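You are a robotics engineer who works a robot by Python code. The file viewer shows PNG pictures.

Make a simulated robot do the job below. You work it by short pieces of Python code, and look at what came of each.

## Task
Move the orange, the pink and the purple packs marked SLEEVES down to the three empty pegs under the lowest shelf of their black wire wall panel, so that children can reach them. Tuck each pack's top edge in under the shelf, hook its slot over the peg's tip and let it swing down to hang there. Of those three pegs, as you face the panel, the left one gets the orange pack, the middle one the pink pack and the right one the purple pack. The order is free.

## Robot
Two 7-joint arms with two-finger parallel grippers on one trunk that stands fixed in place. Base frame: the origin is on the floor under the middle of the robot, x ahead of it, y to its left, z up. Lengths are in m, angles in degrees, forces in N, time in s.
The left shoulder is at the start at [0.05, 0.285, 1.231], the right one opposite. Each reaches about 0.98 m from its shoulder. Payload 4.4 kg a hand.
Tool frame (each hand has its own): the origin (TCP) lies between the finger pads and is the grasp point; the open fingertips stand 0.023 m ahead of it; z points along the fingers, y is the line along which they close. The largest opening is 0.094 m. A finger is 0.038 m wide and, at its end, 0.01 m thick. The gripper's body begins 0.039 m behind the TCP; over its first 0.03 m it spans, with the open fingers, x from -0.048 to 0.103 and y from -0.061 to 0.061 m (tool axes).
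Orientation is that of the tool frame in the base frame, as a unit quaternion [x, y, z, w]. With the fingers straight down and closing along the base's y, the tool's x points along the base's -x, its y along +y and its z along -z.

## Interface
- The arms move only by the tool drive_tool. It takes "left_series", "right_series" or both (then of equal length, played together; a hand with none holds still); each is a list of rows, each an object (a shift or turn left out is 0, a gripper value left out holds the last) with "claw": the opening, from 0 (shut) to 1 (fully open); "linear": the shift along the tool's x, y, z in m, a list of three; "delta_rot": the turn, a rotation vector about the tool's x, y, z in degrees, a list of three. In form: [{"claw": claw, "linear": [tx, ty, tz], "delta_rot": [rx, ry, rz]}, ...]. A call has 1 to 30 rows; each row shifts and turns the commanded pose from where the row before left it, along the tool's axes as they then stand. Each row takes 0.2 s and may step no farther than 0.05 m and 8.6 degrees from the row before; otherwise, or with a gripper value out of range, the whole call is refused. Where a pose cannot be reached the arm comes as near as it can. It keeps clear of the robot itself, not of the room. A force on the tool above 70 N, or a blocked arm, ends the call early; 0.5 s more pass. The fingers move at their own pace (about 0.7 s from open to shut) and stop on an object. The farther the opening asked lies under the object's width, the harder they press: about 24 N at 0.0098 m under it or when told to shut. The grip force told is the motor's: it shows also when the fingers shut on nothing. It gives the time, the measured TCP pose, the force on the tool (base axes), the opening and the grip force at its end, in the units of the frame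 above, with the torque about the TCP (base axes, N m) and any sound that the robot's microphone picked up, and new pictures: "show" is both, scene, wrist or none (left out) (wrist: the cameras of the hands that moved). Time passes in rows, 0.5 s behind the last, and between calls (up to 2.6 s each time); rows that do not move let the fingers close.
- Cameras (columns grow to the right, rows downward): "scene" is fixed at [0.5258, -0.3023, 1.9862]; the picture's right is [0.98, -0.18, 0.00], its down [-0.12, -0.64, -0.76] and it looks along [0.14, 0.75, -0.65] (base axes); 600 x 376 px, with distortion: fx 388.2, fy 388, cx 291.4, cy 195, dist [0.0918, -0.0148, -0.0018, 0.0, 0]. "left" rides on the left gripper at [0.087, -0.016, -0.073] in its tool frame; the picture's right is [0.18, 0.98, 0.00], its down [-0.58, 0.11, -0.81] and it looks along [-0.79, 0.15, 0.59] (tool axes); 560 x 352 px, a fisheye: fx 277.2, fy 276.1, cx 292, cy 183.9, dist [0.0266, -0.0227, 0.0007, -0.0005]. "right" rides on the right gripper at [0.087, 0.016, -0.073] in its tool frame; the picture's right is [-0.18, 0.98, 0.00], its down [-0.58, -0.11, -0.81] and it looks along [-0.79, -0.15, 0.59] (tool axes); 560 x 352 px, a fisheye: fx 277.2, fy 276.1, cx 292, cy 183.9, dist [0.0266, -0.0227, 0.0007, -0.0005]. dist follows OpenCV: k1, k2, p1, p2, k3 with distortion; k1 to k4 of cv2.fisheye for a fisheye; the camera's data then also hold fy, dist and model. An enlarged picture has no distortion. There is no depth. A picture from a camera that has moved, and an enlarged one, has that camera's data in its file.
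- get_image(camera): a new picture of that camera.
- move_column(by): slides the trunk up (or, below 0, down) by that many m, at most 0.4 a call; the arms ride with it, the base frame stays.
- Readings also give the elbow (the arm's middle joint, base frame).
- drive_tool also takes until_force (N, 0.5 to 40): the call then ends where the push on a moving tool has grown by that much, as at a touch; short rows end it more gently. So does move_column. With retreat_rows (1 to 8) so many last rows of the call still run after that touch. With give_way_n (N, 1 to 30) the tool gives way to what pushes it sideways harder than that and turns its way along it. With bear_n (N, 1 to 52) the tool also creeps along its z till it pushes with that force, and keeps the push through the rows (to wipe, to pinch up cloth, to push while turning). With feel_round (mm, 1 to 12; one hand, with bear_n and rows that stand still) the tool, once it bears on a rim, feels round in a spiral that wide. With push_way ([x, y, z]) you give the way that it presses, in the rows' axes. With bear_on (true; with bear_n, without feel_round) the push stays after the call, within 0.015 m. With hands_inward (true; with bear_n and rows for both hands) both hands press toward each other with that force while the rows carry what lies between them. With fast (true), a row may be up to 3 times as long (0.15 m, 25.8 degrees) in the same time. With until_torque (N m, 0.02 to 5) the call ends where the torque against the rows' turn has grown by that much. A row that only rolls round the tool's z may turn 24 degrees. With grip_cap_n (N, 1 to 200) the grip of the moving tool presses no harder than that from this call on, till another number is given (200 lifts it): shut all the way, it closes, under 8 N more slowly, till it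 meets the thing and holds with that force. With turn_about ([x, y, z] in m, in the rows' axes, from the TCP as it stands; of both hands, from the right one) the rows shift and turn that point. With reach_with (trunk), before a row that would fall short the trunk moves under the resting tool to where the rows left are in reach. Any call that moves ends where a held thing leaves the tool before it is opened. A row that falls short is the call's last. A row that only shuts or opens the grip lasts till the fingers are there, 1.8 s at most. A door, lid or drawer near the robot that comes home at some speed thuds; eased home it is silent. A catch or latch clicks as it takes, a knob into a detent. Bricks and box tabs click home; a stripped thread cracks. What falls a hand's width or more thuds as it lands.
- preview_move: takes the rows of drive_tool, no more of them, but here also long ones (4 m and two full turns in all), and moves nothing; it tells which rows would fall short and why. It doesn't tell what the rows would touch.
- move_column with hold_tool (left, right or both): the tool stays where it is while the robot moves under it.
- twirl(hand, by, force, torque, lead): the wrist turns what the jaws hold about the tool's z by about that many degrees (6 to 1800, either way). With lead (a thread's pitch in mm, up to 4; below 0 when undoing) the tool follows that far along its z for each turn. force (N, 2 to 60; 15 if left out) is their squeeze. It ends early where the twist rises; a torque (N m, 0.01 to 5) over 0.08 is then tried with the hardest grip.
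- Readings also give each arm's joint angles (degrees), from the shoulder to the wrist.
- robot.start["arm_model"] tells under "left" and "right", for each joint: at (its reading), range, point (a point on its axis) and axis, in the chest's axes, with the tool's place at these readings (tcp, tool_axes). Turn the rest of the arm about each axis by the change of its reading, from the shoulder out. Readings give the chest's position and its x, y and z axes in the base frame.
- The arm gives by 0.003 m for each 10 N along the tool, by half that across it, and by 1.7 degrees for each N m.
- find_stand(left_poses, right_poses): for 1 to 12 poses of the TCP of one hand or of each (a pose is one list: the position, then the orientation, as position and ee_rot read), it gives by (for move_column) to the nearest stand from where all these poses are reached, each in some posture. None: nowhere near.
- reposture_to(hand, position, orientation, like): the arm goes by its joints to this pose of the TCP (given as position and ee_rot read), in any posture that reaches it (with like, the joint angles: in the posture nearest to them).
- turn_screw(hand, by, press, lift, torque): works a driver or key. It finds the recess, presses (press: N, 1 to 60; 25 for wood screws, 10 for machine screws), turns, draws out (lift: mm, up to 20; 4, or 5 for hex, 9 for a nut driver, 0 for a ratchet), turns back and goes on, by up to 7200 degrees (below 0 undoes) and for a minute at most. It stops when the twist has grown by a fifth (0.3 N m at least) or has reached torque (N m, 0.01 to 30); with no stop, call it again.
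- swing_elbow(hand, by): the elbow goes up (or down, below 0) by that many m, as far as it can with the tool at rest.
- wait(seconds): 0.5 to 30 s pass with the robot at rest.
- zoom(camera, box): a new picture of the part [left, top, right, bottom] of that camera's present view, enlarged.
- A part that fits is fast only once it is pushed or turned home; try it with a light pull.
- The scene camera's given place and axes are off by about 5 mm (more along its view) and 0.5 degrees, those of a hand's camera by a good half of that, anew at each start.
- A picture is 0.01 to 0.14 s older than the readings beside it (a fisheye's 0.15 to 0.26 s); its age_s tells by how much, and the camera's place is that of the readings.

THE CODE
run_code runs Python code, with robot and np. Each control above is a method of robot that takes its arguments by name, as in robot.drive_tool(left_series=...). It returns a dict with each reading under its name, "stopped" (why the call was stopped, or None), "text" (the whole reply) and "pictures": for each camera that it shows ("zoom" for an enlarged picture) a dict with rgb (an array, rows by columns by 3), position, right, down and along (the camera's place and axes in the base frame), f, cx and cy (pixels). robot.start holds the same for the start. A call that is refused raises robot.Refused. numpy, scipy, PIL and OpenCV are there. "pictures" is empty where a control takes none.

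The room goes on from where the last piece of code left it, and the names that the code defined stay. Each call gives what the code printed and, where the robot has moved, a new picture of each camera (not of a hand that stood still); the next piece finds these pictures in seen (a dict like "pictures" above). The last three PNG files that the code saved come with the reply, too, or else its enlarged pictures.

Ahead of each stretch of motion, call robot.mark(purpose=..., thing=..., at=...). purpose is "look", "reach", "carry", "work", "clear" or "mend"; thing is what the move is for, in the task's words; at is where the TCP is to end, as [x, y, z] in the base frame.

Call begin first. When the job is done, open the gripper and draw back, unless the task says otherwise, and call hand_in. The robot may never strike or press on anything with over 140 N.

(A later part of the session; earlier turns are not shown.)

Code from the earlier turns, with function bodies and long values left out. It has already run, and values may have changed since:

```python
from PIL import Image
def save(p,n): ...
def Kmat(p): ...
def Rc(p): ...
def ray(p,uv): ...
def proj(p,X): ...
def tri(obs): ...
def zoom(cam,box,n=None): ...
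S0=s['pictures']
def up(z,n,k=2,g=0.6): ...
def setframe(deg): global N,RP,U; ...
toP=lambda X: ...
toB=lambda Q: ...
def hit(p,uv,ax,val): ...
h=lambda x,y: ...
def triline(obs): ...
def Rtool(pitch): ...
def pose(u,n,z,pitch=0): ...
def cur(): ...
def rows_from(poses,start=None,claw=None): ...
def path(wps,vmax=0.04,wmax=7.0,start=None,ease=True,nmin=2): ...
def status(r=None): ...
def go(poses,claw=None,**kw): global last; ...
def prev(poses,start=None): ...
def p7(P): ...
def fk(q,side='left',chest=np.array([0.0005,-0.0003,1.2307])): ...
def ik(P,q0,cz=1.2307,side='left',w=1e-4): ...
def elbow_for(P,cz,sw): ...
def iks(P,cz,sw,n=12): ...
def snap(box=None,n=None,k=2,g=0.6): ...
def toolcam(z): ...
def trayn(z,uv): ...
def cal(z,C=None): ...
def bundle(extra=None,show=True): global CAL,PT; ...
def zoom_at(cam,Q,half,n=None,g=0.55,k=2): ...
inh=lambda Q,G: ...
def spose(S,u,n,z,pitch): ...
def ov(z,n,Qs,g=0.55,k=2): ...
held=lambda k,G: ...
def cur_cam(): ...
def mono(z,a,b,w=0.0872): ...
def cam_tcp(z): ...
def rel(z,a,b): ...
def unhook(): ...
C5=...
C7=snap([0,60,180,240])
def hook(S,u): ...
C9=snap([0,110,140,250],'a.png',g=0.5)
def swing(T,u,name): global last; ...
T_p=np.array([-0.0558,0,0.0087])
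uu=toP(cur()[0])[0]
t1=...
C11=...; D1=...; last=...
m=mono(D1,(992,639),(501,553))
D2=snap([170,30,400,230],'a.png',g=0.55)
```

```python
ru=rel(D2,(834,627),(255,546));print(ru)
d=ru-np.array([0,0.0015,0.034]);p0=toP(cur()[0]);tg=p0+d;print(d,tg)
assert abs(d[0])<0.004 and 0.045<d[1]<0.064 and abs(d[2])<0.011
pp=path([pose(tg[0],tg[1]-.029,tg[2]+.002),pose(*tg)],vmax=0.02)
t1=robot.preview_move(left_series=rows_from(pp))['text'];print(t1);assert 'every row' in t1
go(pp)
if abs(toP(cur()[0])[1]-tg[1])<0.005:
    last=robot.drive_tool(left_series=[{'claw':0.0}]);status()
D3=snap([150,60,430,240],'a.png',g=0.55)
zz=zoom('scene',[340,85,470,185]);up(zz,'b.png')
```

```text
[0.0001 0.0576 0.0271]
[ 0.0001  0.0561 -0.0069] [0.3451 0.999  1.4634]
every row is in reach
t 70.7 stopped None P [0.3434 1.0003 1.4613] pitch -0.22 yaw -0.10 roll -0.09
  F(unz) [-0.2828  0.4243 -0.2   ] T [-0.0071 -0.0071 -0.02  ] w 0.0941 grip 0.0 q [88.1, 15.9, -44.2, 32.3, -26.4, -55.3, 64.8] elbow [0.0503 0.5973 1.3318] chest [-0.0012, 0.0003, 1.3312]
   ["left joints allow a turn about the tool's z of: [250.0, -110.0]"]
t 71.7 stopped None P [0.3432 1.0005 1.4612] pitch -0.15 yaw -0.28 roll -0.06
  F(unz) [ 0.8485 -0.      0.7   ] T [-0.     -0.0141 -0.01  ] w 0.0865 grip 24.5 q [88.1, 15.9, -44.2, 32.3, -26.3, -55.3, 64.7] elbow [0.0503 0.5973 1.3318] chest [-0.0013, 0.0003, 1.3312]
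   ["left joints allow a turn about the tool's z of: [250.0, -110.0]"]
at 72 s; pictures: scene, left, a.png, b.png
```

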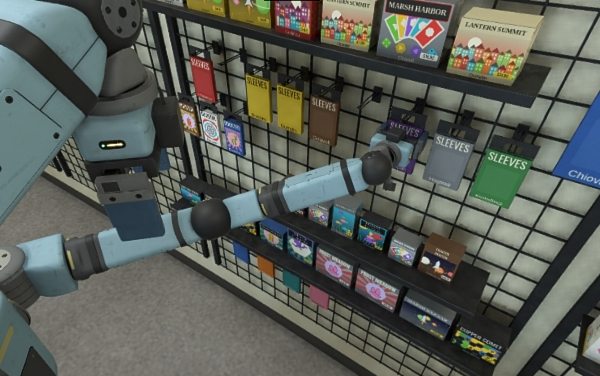

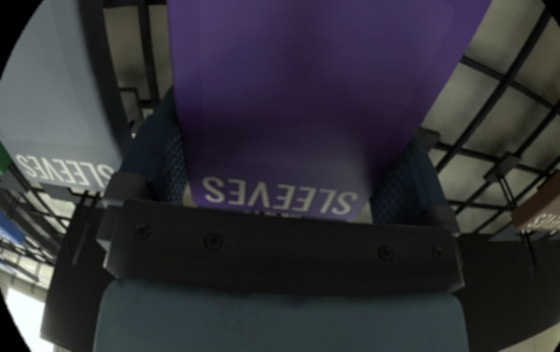

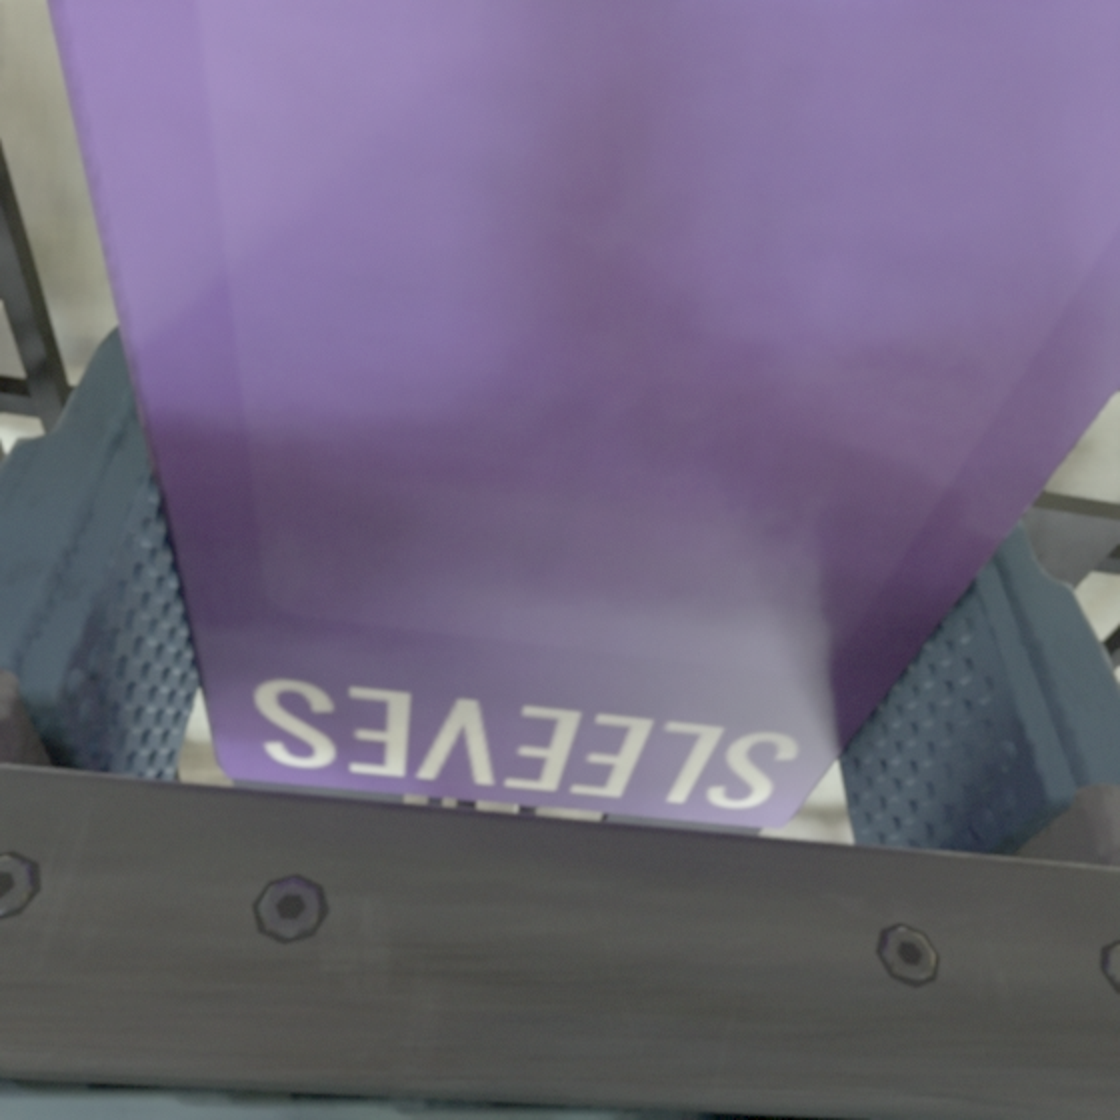

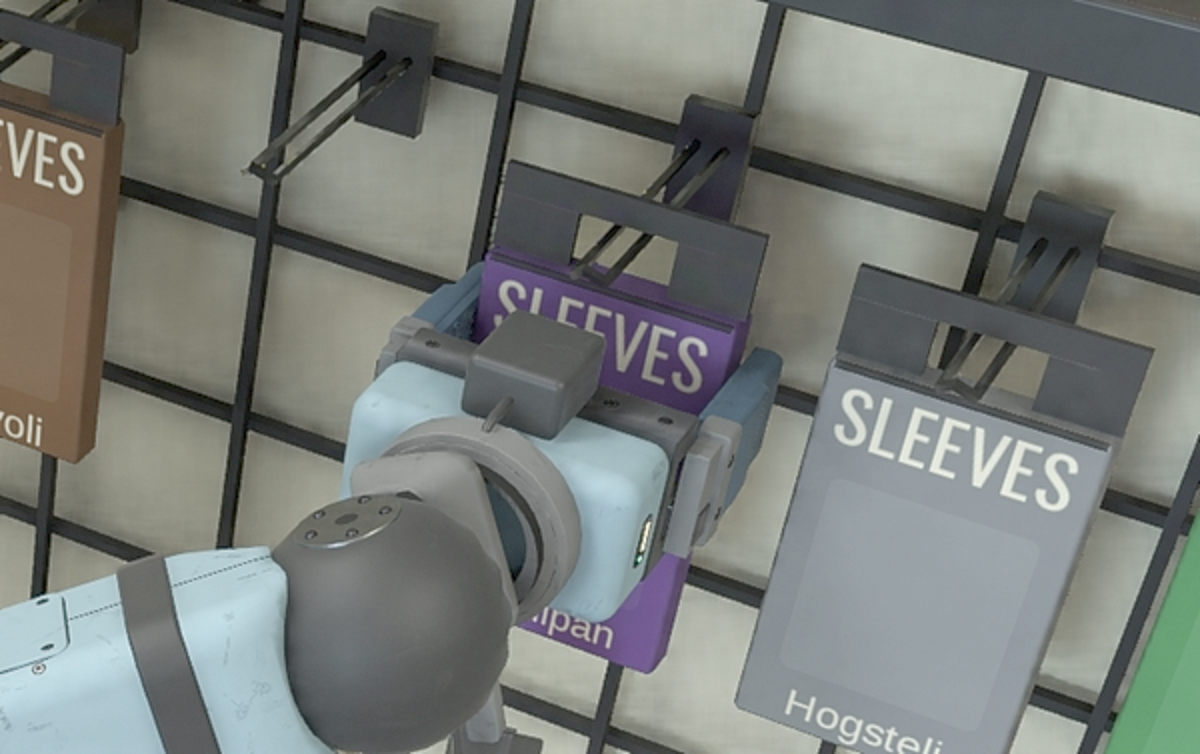

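```python
print(rel(D3,(788,830),(220,779)))
u3=0.288
robot.mark(purpose='carry',thing='purple SLEEVES pack',at=[float(x) for x in toB([u3,0.99,.664])])
unhook()
zz=zoom('scene',[335,85,465,185]);up(zz,'b.png')
if not last['stopped'] and last['left_width']>0.08:
    pp=path([pose(.338,.87,1.455,2),pose(.32,.82,1.33,5),pose(u3,.815,1.10,10)],vmax=0.045)
    r=robot.preview_move(left_series=rows_from(pp));print(r['text'])
    if 'every row' in r['text']:
        go(pp)
        if not last['stopped'] and toP(cur()[0])[1]<0.83:
            last=robot.move_column(by=-0.4);status()
            D6=snap([150,60,430,240],'c.png',g=0.55)
for z,q_ in [(C9,(478,755)),(C11,(484,838)),(C11,(834,875))]: print(hit(cal(z),h(*q_),2,0.7235))
X,e=tri([(cal(C7),h(514,905)),(cal(C5),h(806,910)),(cal(C9),h(478,755)),(cal(C11),h(484,838))]);print(toP(X),e)
```

```text
[-0.0005  0.      0.0378]
t 74.7 stopped None P [0.3426 0.9411 1.4753] pitch -0.00 yaw -0.28 roll 0.00
  F(unz) [-0.5657  0.7071 -2.2   ] T [ 0.0424  0.0141 -0.01  ] w 0.0865 grip 24.3 q [83.3, 19.8, -44.1, 51.2, -23.2, -67.6, 59.9] elbow [0.0235 0.6107 1.3006] chest [-0.0011, 0.0004, 1.3315]
   ["left joints allow a turn about the tool's z of: [260.0, -130.0]"]
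every row is in reach
t 77.8 stopped None P [0.2907 0.8176 1.0977] pitch 10.22 yaw 0.34 roll -0.04
  F(unz) [-0.1414 -0.2828 -0.6   ] T [0.0071 0.0071 0.02  ] w 0.0865 grip 23.9 q [46.5, 27.9, -46.9, 79.8, -28.9, -81.1, 79.6] elbow [-0.095   0.5699  1.084 ] chest [0.0003, -0.0002, 1.3313]
   ["left joints allow a turn about the tool's z of: [300.0, -120.0]"]
t 83.1 stopped None P [0.2912 0.8187 0.699 ] pitch 10.22 yaw 0.34 roll -0.04
  F(unz) [ 0.      0.1414 -1.5   ] T [-0.0071 -0.0354  0.01  ] w 0.0865 grip 23.5 q [46.9, 28.3, -47.6, 80.0, -28.3, -81.4, 79.9] elbow [-0.0986  0.5683  0.6839] chest [0.0012, -0.0004, 0.9307]
[0.2876 0.9625 0.7235]
[0.2882 0.9621 0.7235]
[0.1495 0.9618 0.7235]
[0.2876 0.9619 0.7227] [0.0014, 0.0011, 0.0007, 0.0004]
at 83 s; pictures: scene, right, left, b.png, c.png
```

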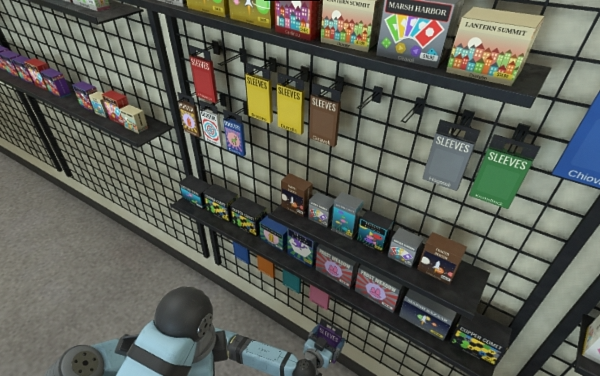

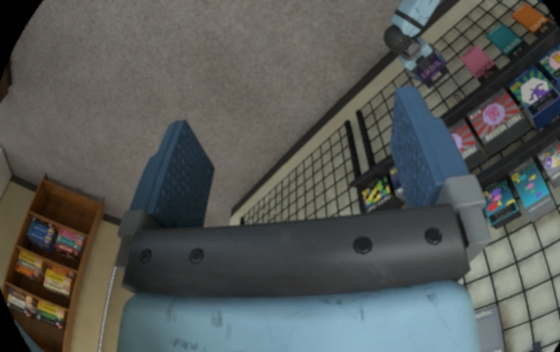

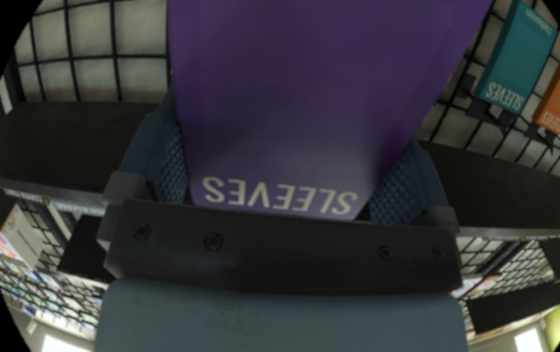

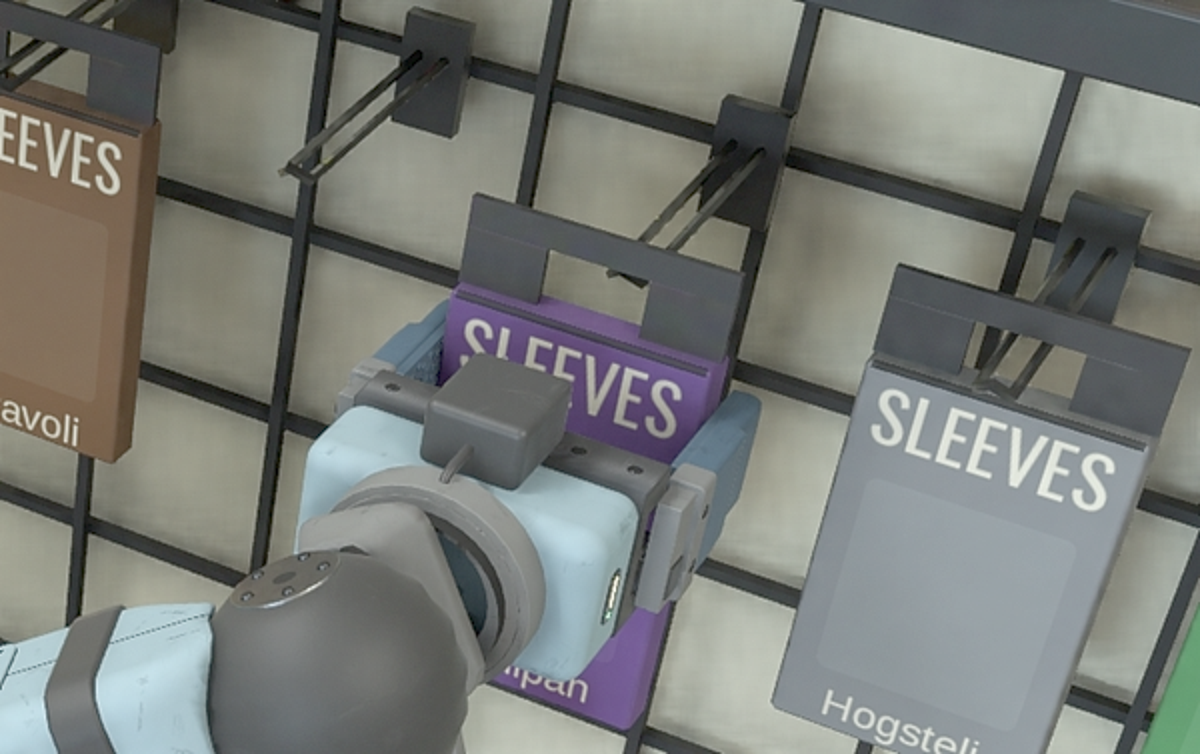

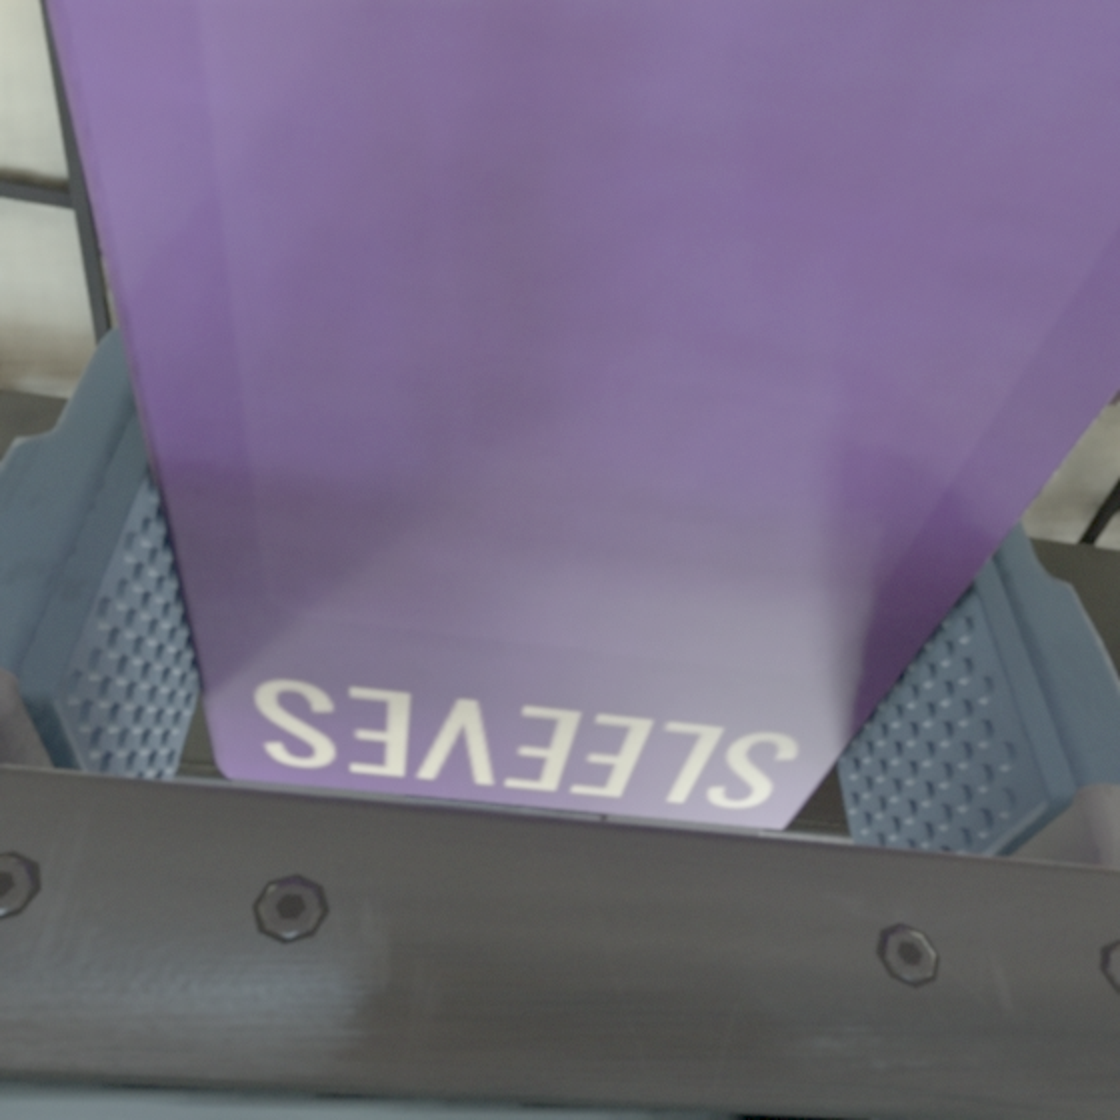

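```python
S_u=np.array([-0.0483,0,0.0076]);T_u=np.array([-0.0576,0,0.0076]);TN,TZ=0.962,0.7238;WZ=TZ-0.0078;u3=0.288
pp=path([spose(S_u,u3,0.90,0.741,25),spose(S_u,u3,TN-0.02,TZ+0.009,30)],vmax=0.03,wmax=6)
t1=robot.preview_move(left_series=rows_from(pp+[spose(S_u,u3,TN+.033,WZ,27),spose(T_u,u3,1.006,.7205,6)]))['text'];print(t1);assert 'every row' in t1
go(pp);sl=toP(cur()[0]+cur()[1].apply(S_u));print('slot',sl)
if not last['stopped'] and np.abs(sl-[u3,TN-.02,TZ+.009]).max()<0.006:
    hook(S_u,u3)
zr9=zoom('right',[415,50,485,120]);zr9['cam']='R';ov(zr9,'b.png',[])
D8=snap([200,150,360,250],'c.png',g=0.5)
```

```text
every row is in reach
t 84.6 stopped None P [0.289  0.9103 0.6945] pitch 30.03 yaw 0.17 roll 0.15
  F(unz) [ 0.2121 -0.2121 -1.    ] T [ 0.0141  0.0283 -0.02  ] w 0.0865 grip 24.2 q [53.9, 25.7, -39.3, 63.8, -8.2, -73.9, 67.2] elbow [-0.059   0.5807  0.7144] chest [0.0012, -0.0004, 0.9309]
   ["left joints allow a turn about the tool's z of: [280.0, -140.0]"]
slot [0.289  0.941  0.7325]
t 87.4 stopped None P [0.2878 0.9694 0.6752] pitch 26.78 yaw -0.10 roll -0.17
  F(unz) [ 0.3536  0.2121 -1.5   ] T [-0.0071  0.0212 -0.07  ] w 0.0865 grip 24.0 q [58.2, 23.7, -41.3, 48.8, -10.9, -61.6, 70.0] elbow [-0.0368  0.5898  0.7388] chest [-0.0002, 0.0005, 0.932]
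   ["left joints allow a turn about the tool's z of: [270.0, -120.0]"]
slot [0.2877 0.998  0.7149]
at 87 s; pictures: scene, left, b.png, c.png
```

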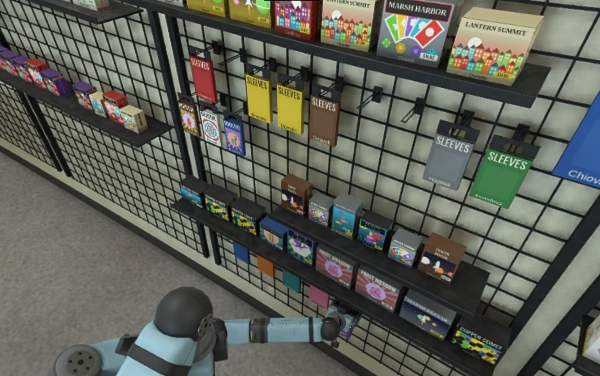

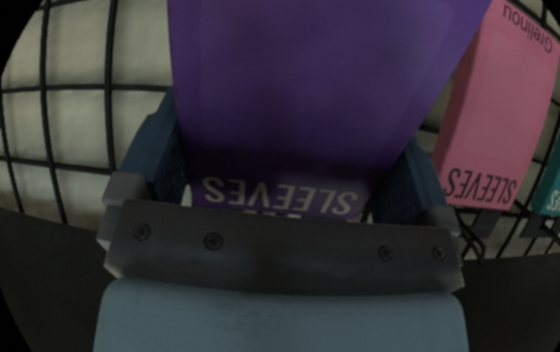

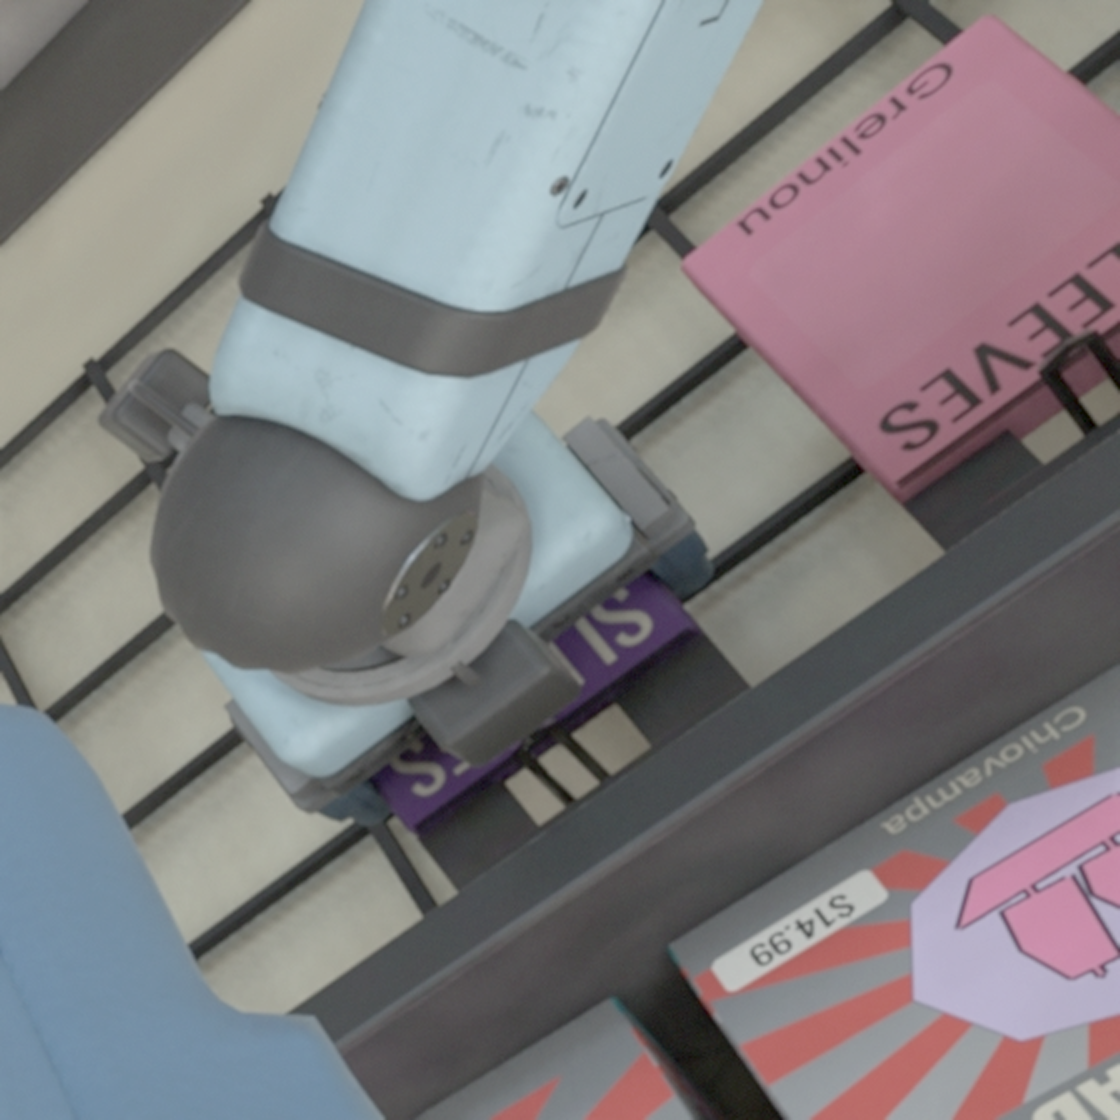

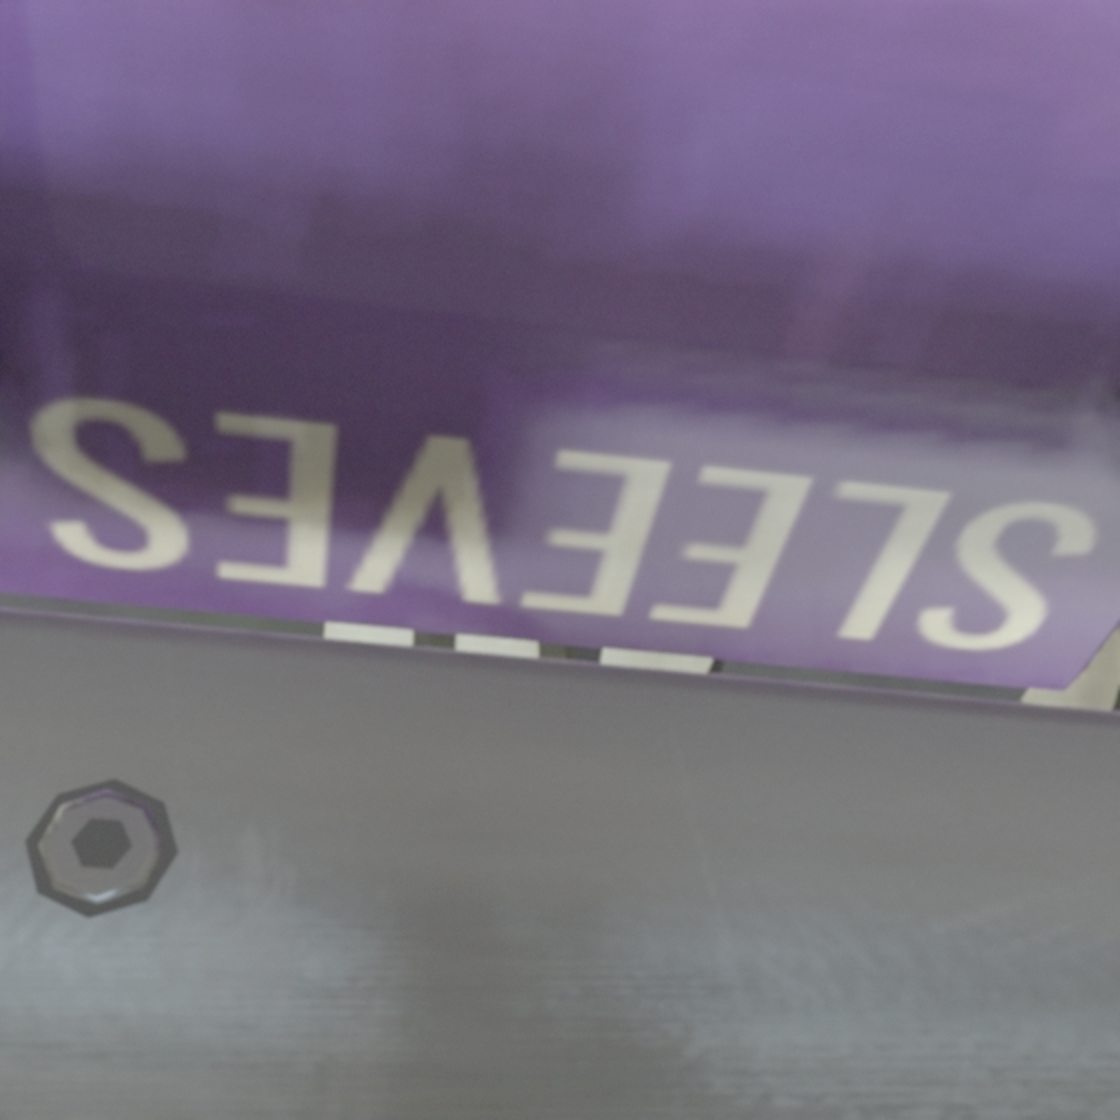

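```python
uu=0.2897
go(path([spose(T_u,uu,1.003,0.7222,20),spose(T_u,uu,1.0035,0.7213,13),spose(T_u,uu,1.004,0.7206,6)],vmax=0.008,wmax=4,ease=False),until_force=5)
print('T',toP(cur()[0]+cur()[1].apply(T_u)))
if not last['stopped']:
    robot.mark(purpose='clear',thing='purple SLEEVES pack',at=[float(x) for x in toB([uu,0.80,.67])])
    last=robot.drive_tool(left_series=[{'claw':1.0}]);status()
D10=snap([150,60,430,240],'b.png',g=0.5)
```

```text
t 89.2 stopped None P [0.2887 0.9869 0.6652] pitch 6.02 yaw -0.31 roll 0.28
  F(unz) [-0.6364 -0.0707 -0.6   ] T [ 0.0141 -0.0283  0.    ] w 0.0865 grip 23.8 q [58.6, 22.1, -48.9, 39.8, -36.2, -53.6, 93.0] elbow [-0.023   0.5843  0.7359] chest [-0.0002, 0.0004, 0.932]
   ["left joints allow a turn about the tool's z of: [290.0, -90.0]"]
T [0.2891 1.0005 0.7217]
t 90.2 stopped None P [0.289  0.9871 0.6648] pitch 5.94 yaw -0.34 roll 0.25
  F(unz) [-0.1414 -0.4243  0.2   ] T [-0.0071 -0.0071 -0.01  ] w 0.0938 grip 0.0 q [58.5, 22.0, -48.9, 39.9, -36.2, -53.7, 92.9] elbow [-0.023   0.5843  0.7359] chest [-0.0003, 0.0004, 0.932]
   ["left joints allow a turn about the tool's z of: [290.0, -90.0]"]
at 90 s; pictures: scene, left, b.png
```

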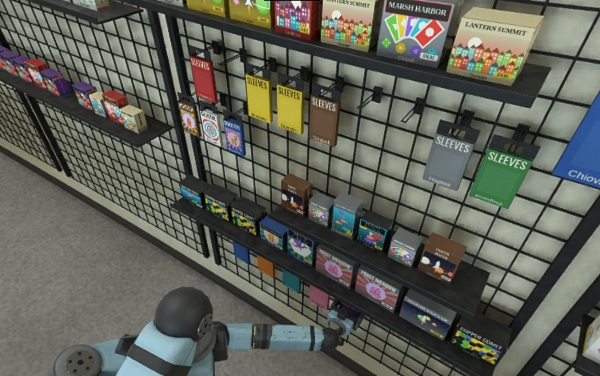

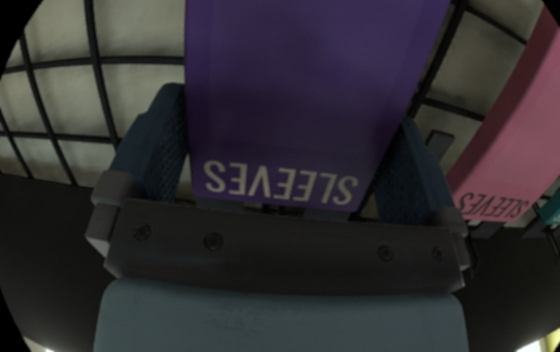

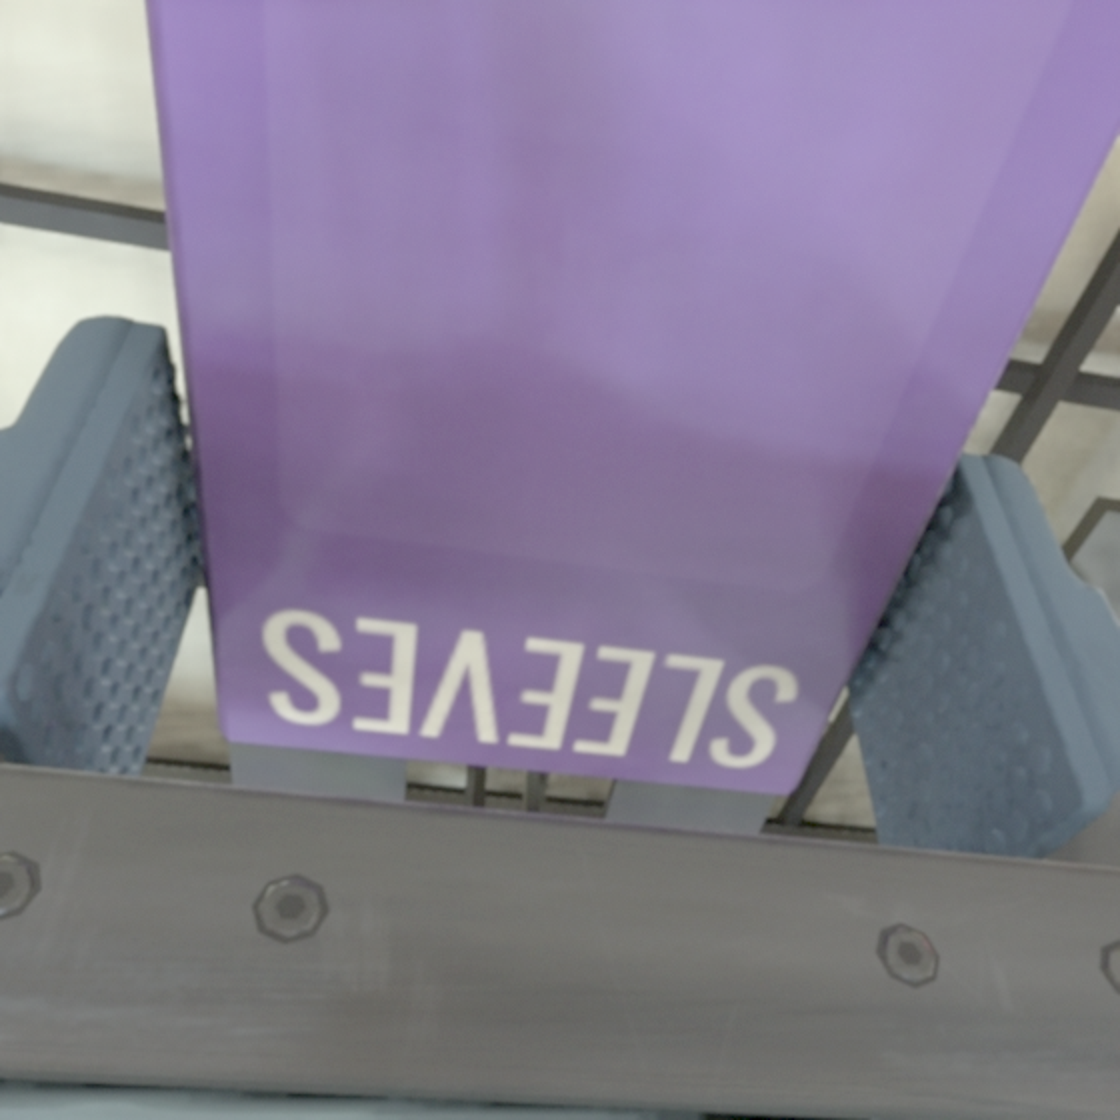

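```python
uu=toP(cur()[0])[0]
go(path([pose(uu,0.94,0.666,6),pose(uu,0.78,0.667,8)],vmax=0.035))
E1=snap([170,0,540,150],'a.png',g=0.6)
zr10=zoom('right',[420,0,555,110]);up(zr10,'b.png',g=0.6)
now=robot.get_image(camera='scene')['pictures']['scene']
a=np.asarray(S0['scene']['rgb']).astype(np.uint8);b=np.asarray(now['rgb']).astype(np.uint8)
df=np.clip(np.abs(a.astype(int)-b.astype(int))*2,0,255).astype(np.uint8)
Image.fromarray(np.vstack([b,df])).resize((1050,1316),Image.BICUBIC).save('c.png')
```

```text
t 92.5 stopped None P [0.2903 0.7814 0.6675] pitch 7.70 yaw 0.18 roll -0.14
  F(unz) [ 0.4243 -0.1414 -0.2   ] T [0.0354 0.0212 0.    ] w 0.0938 grip 0.2 q [42.6, 27.1, -48.6, 82.3, -34.3, -83.3, 83.0] elbow [-0.1025  0.5515  0.6585] chest [0.0003, 0.0001, 0.9314]
   ["left joints allow a turn about the tool's z of: [310.0, -110.0]"]
at 93 s; pictures: scene, left, a.png, b.png, c.png
```

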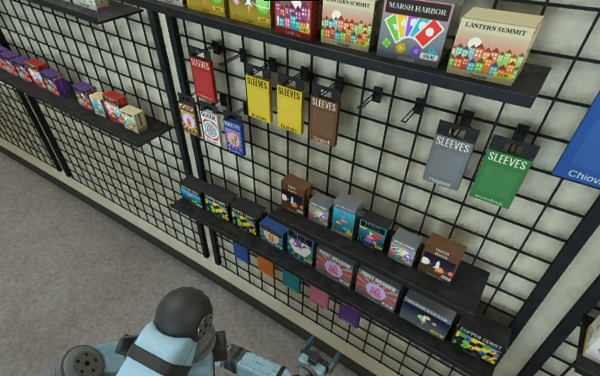

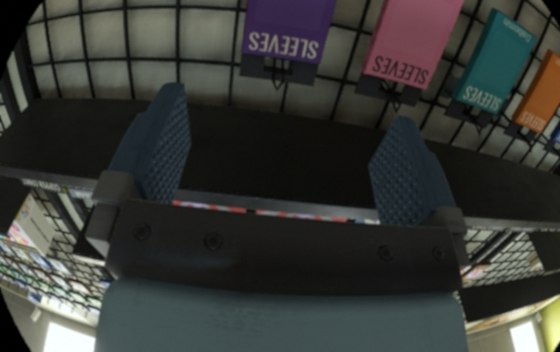

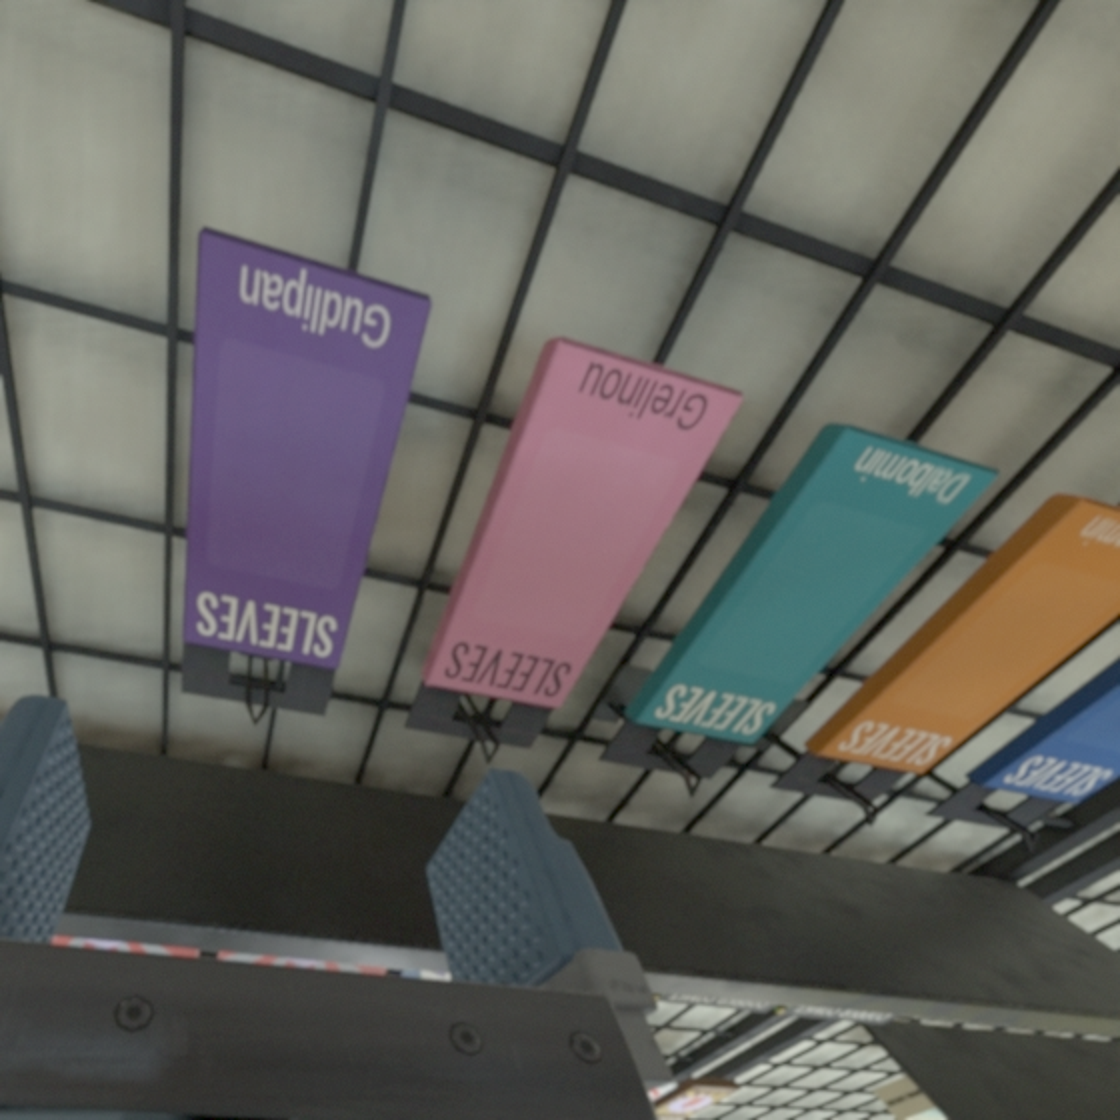

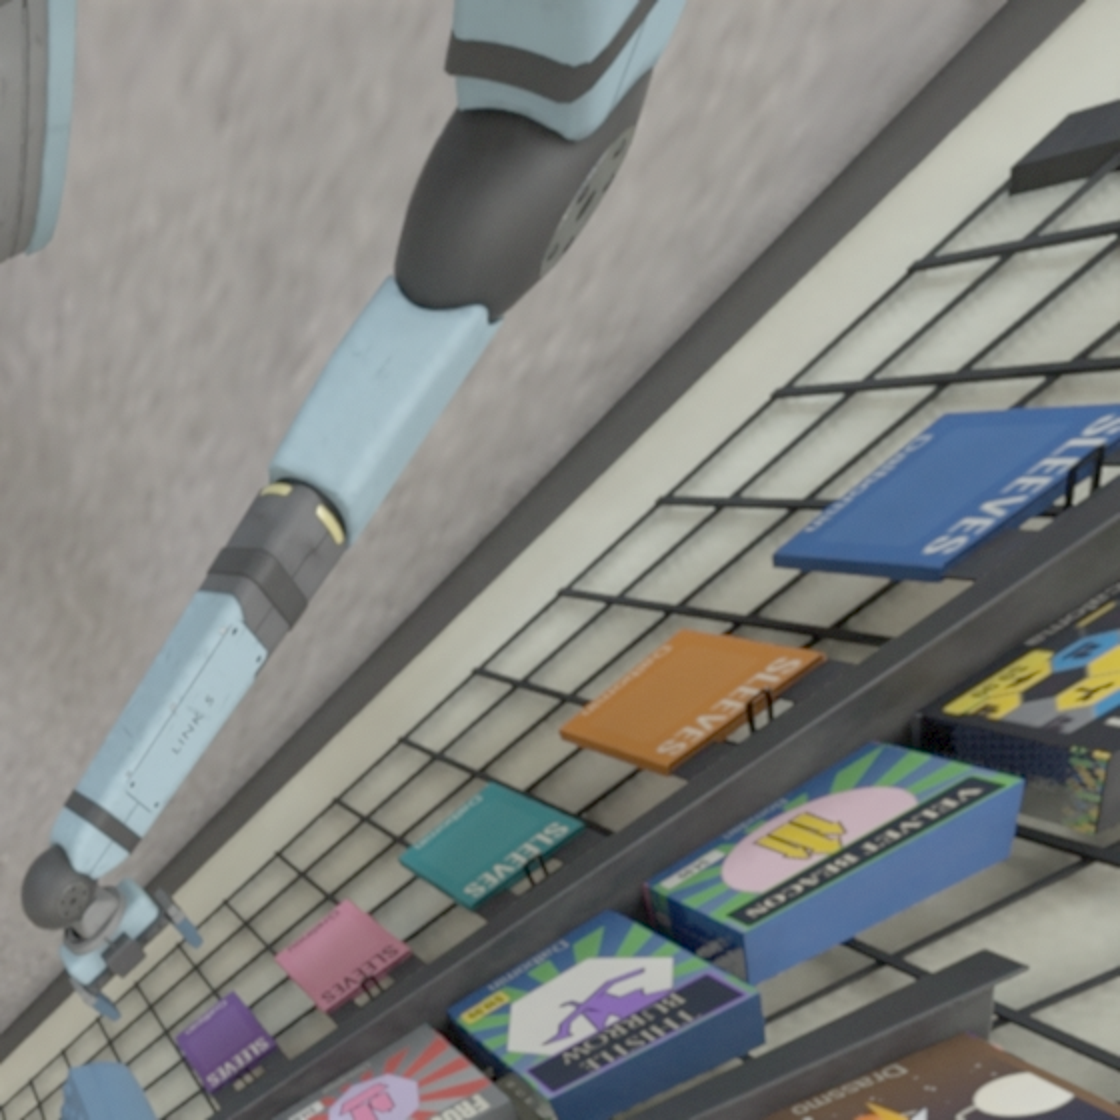

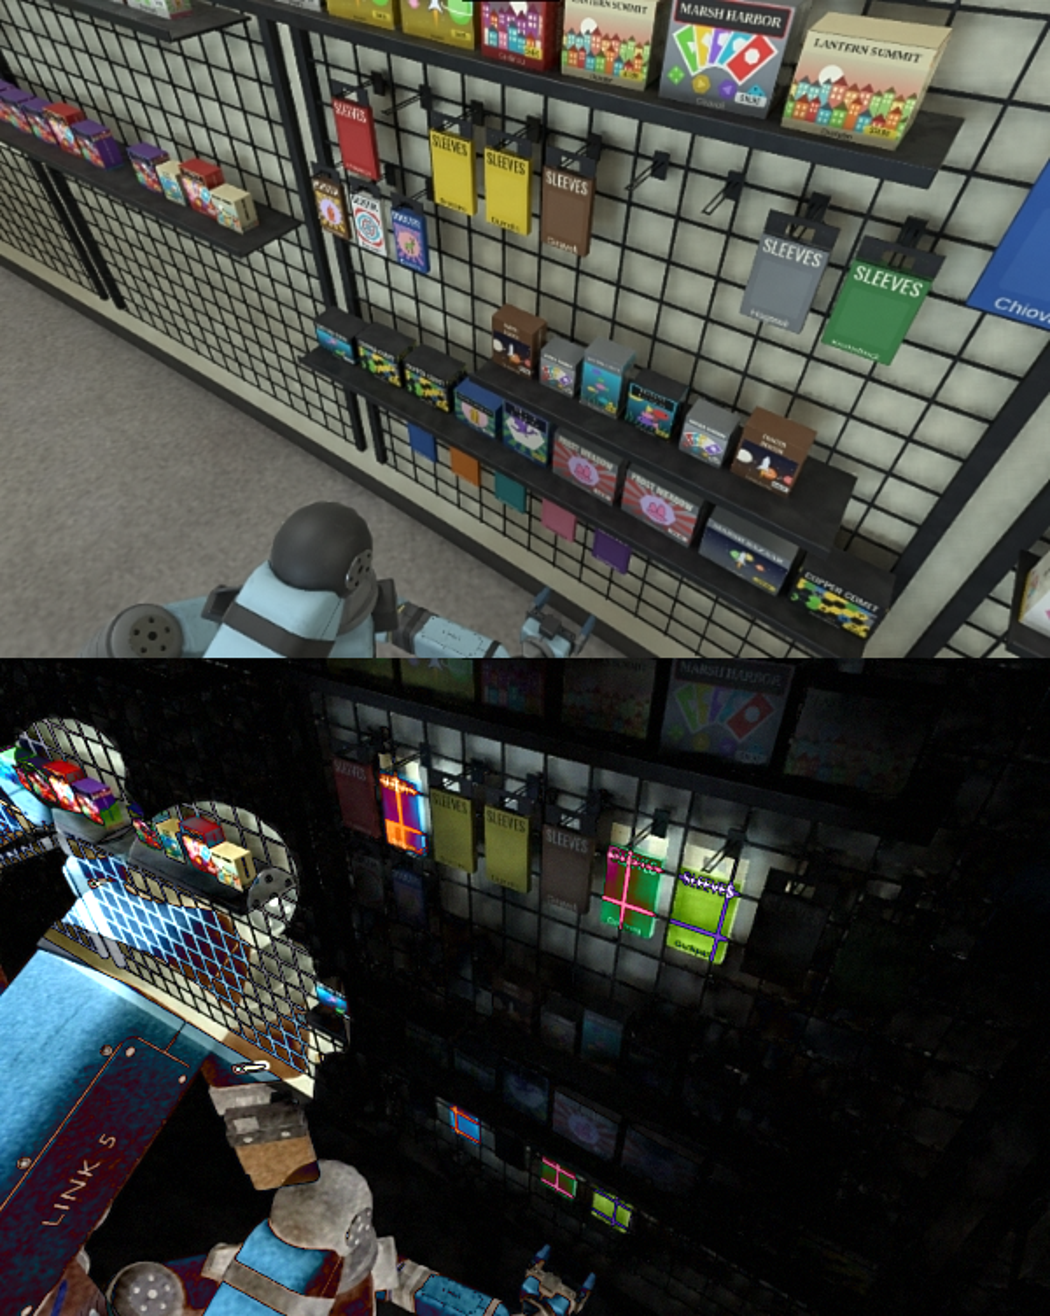

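Request:
hand_in()

```text
Handed in.
```

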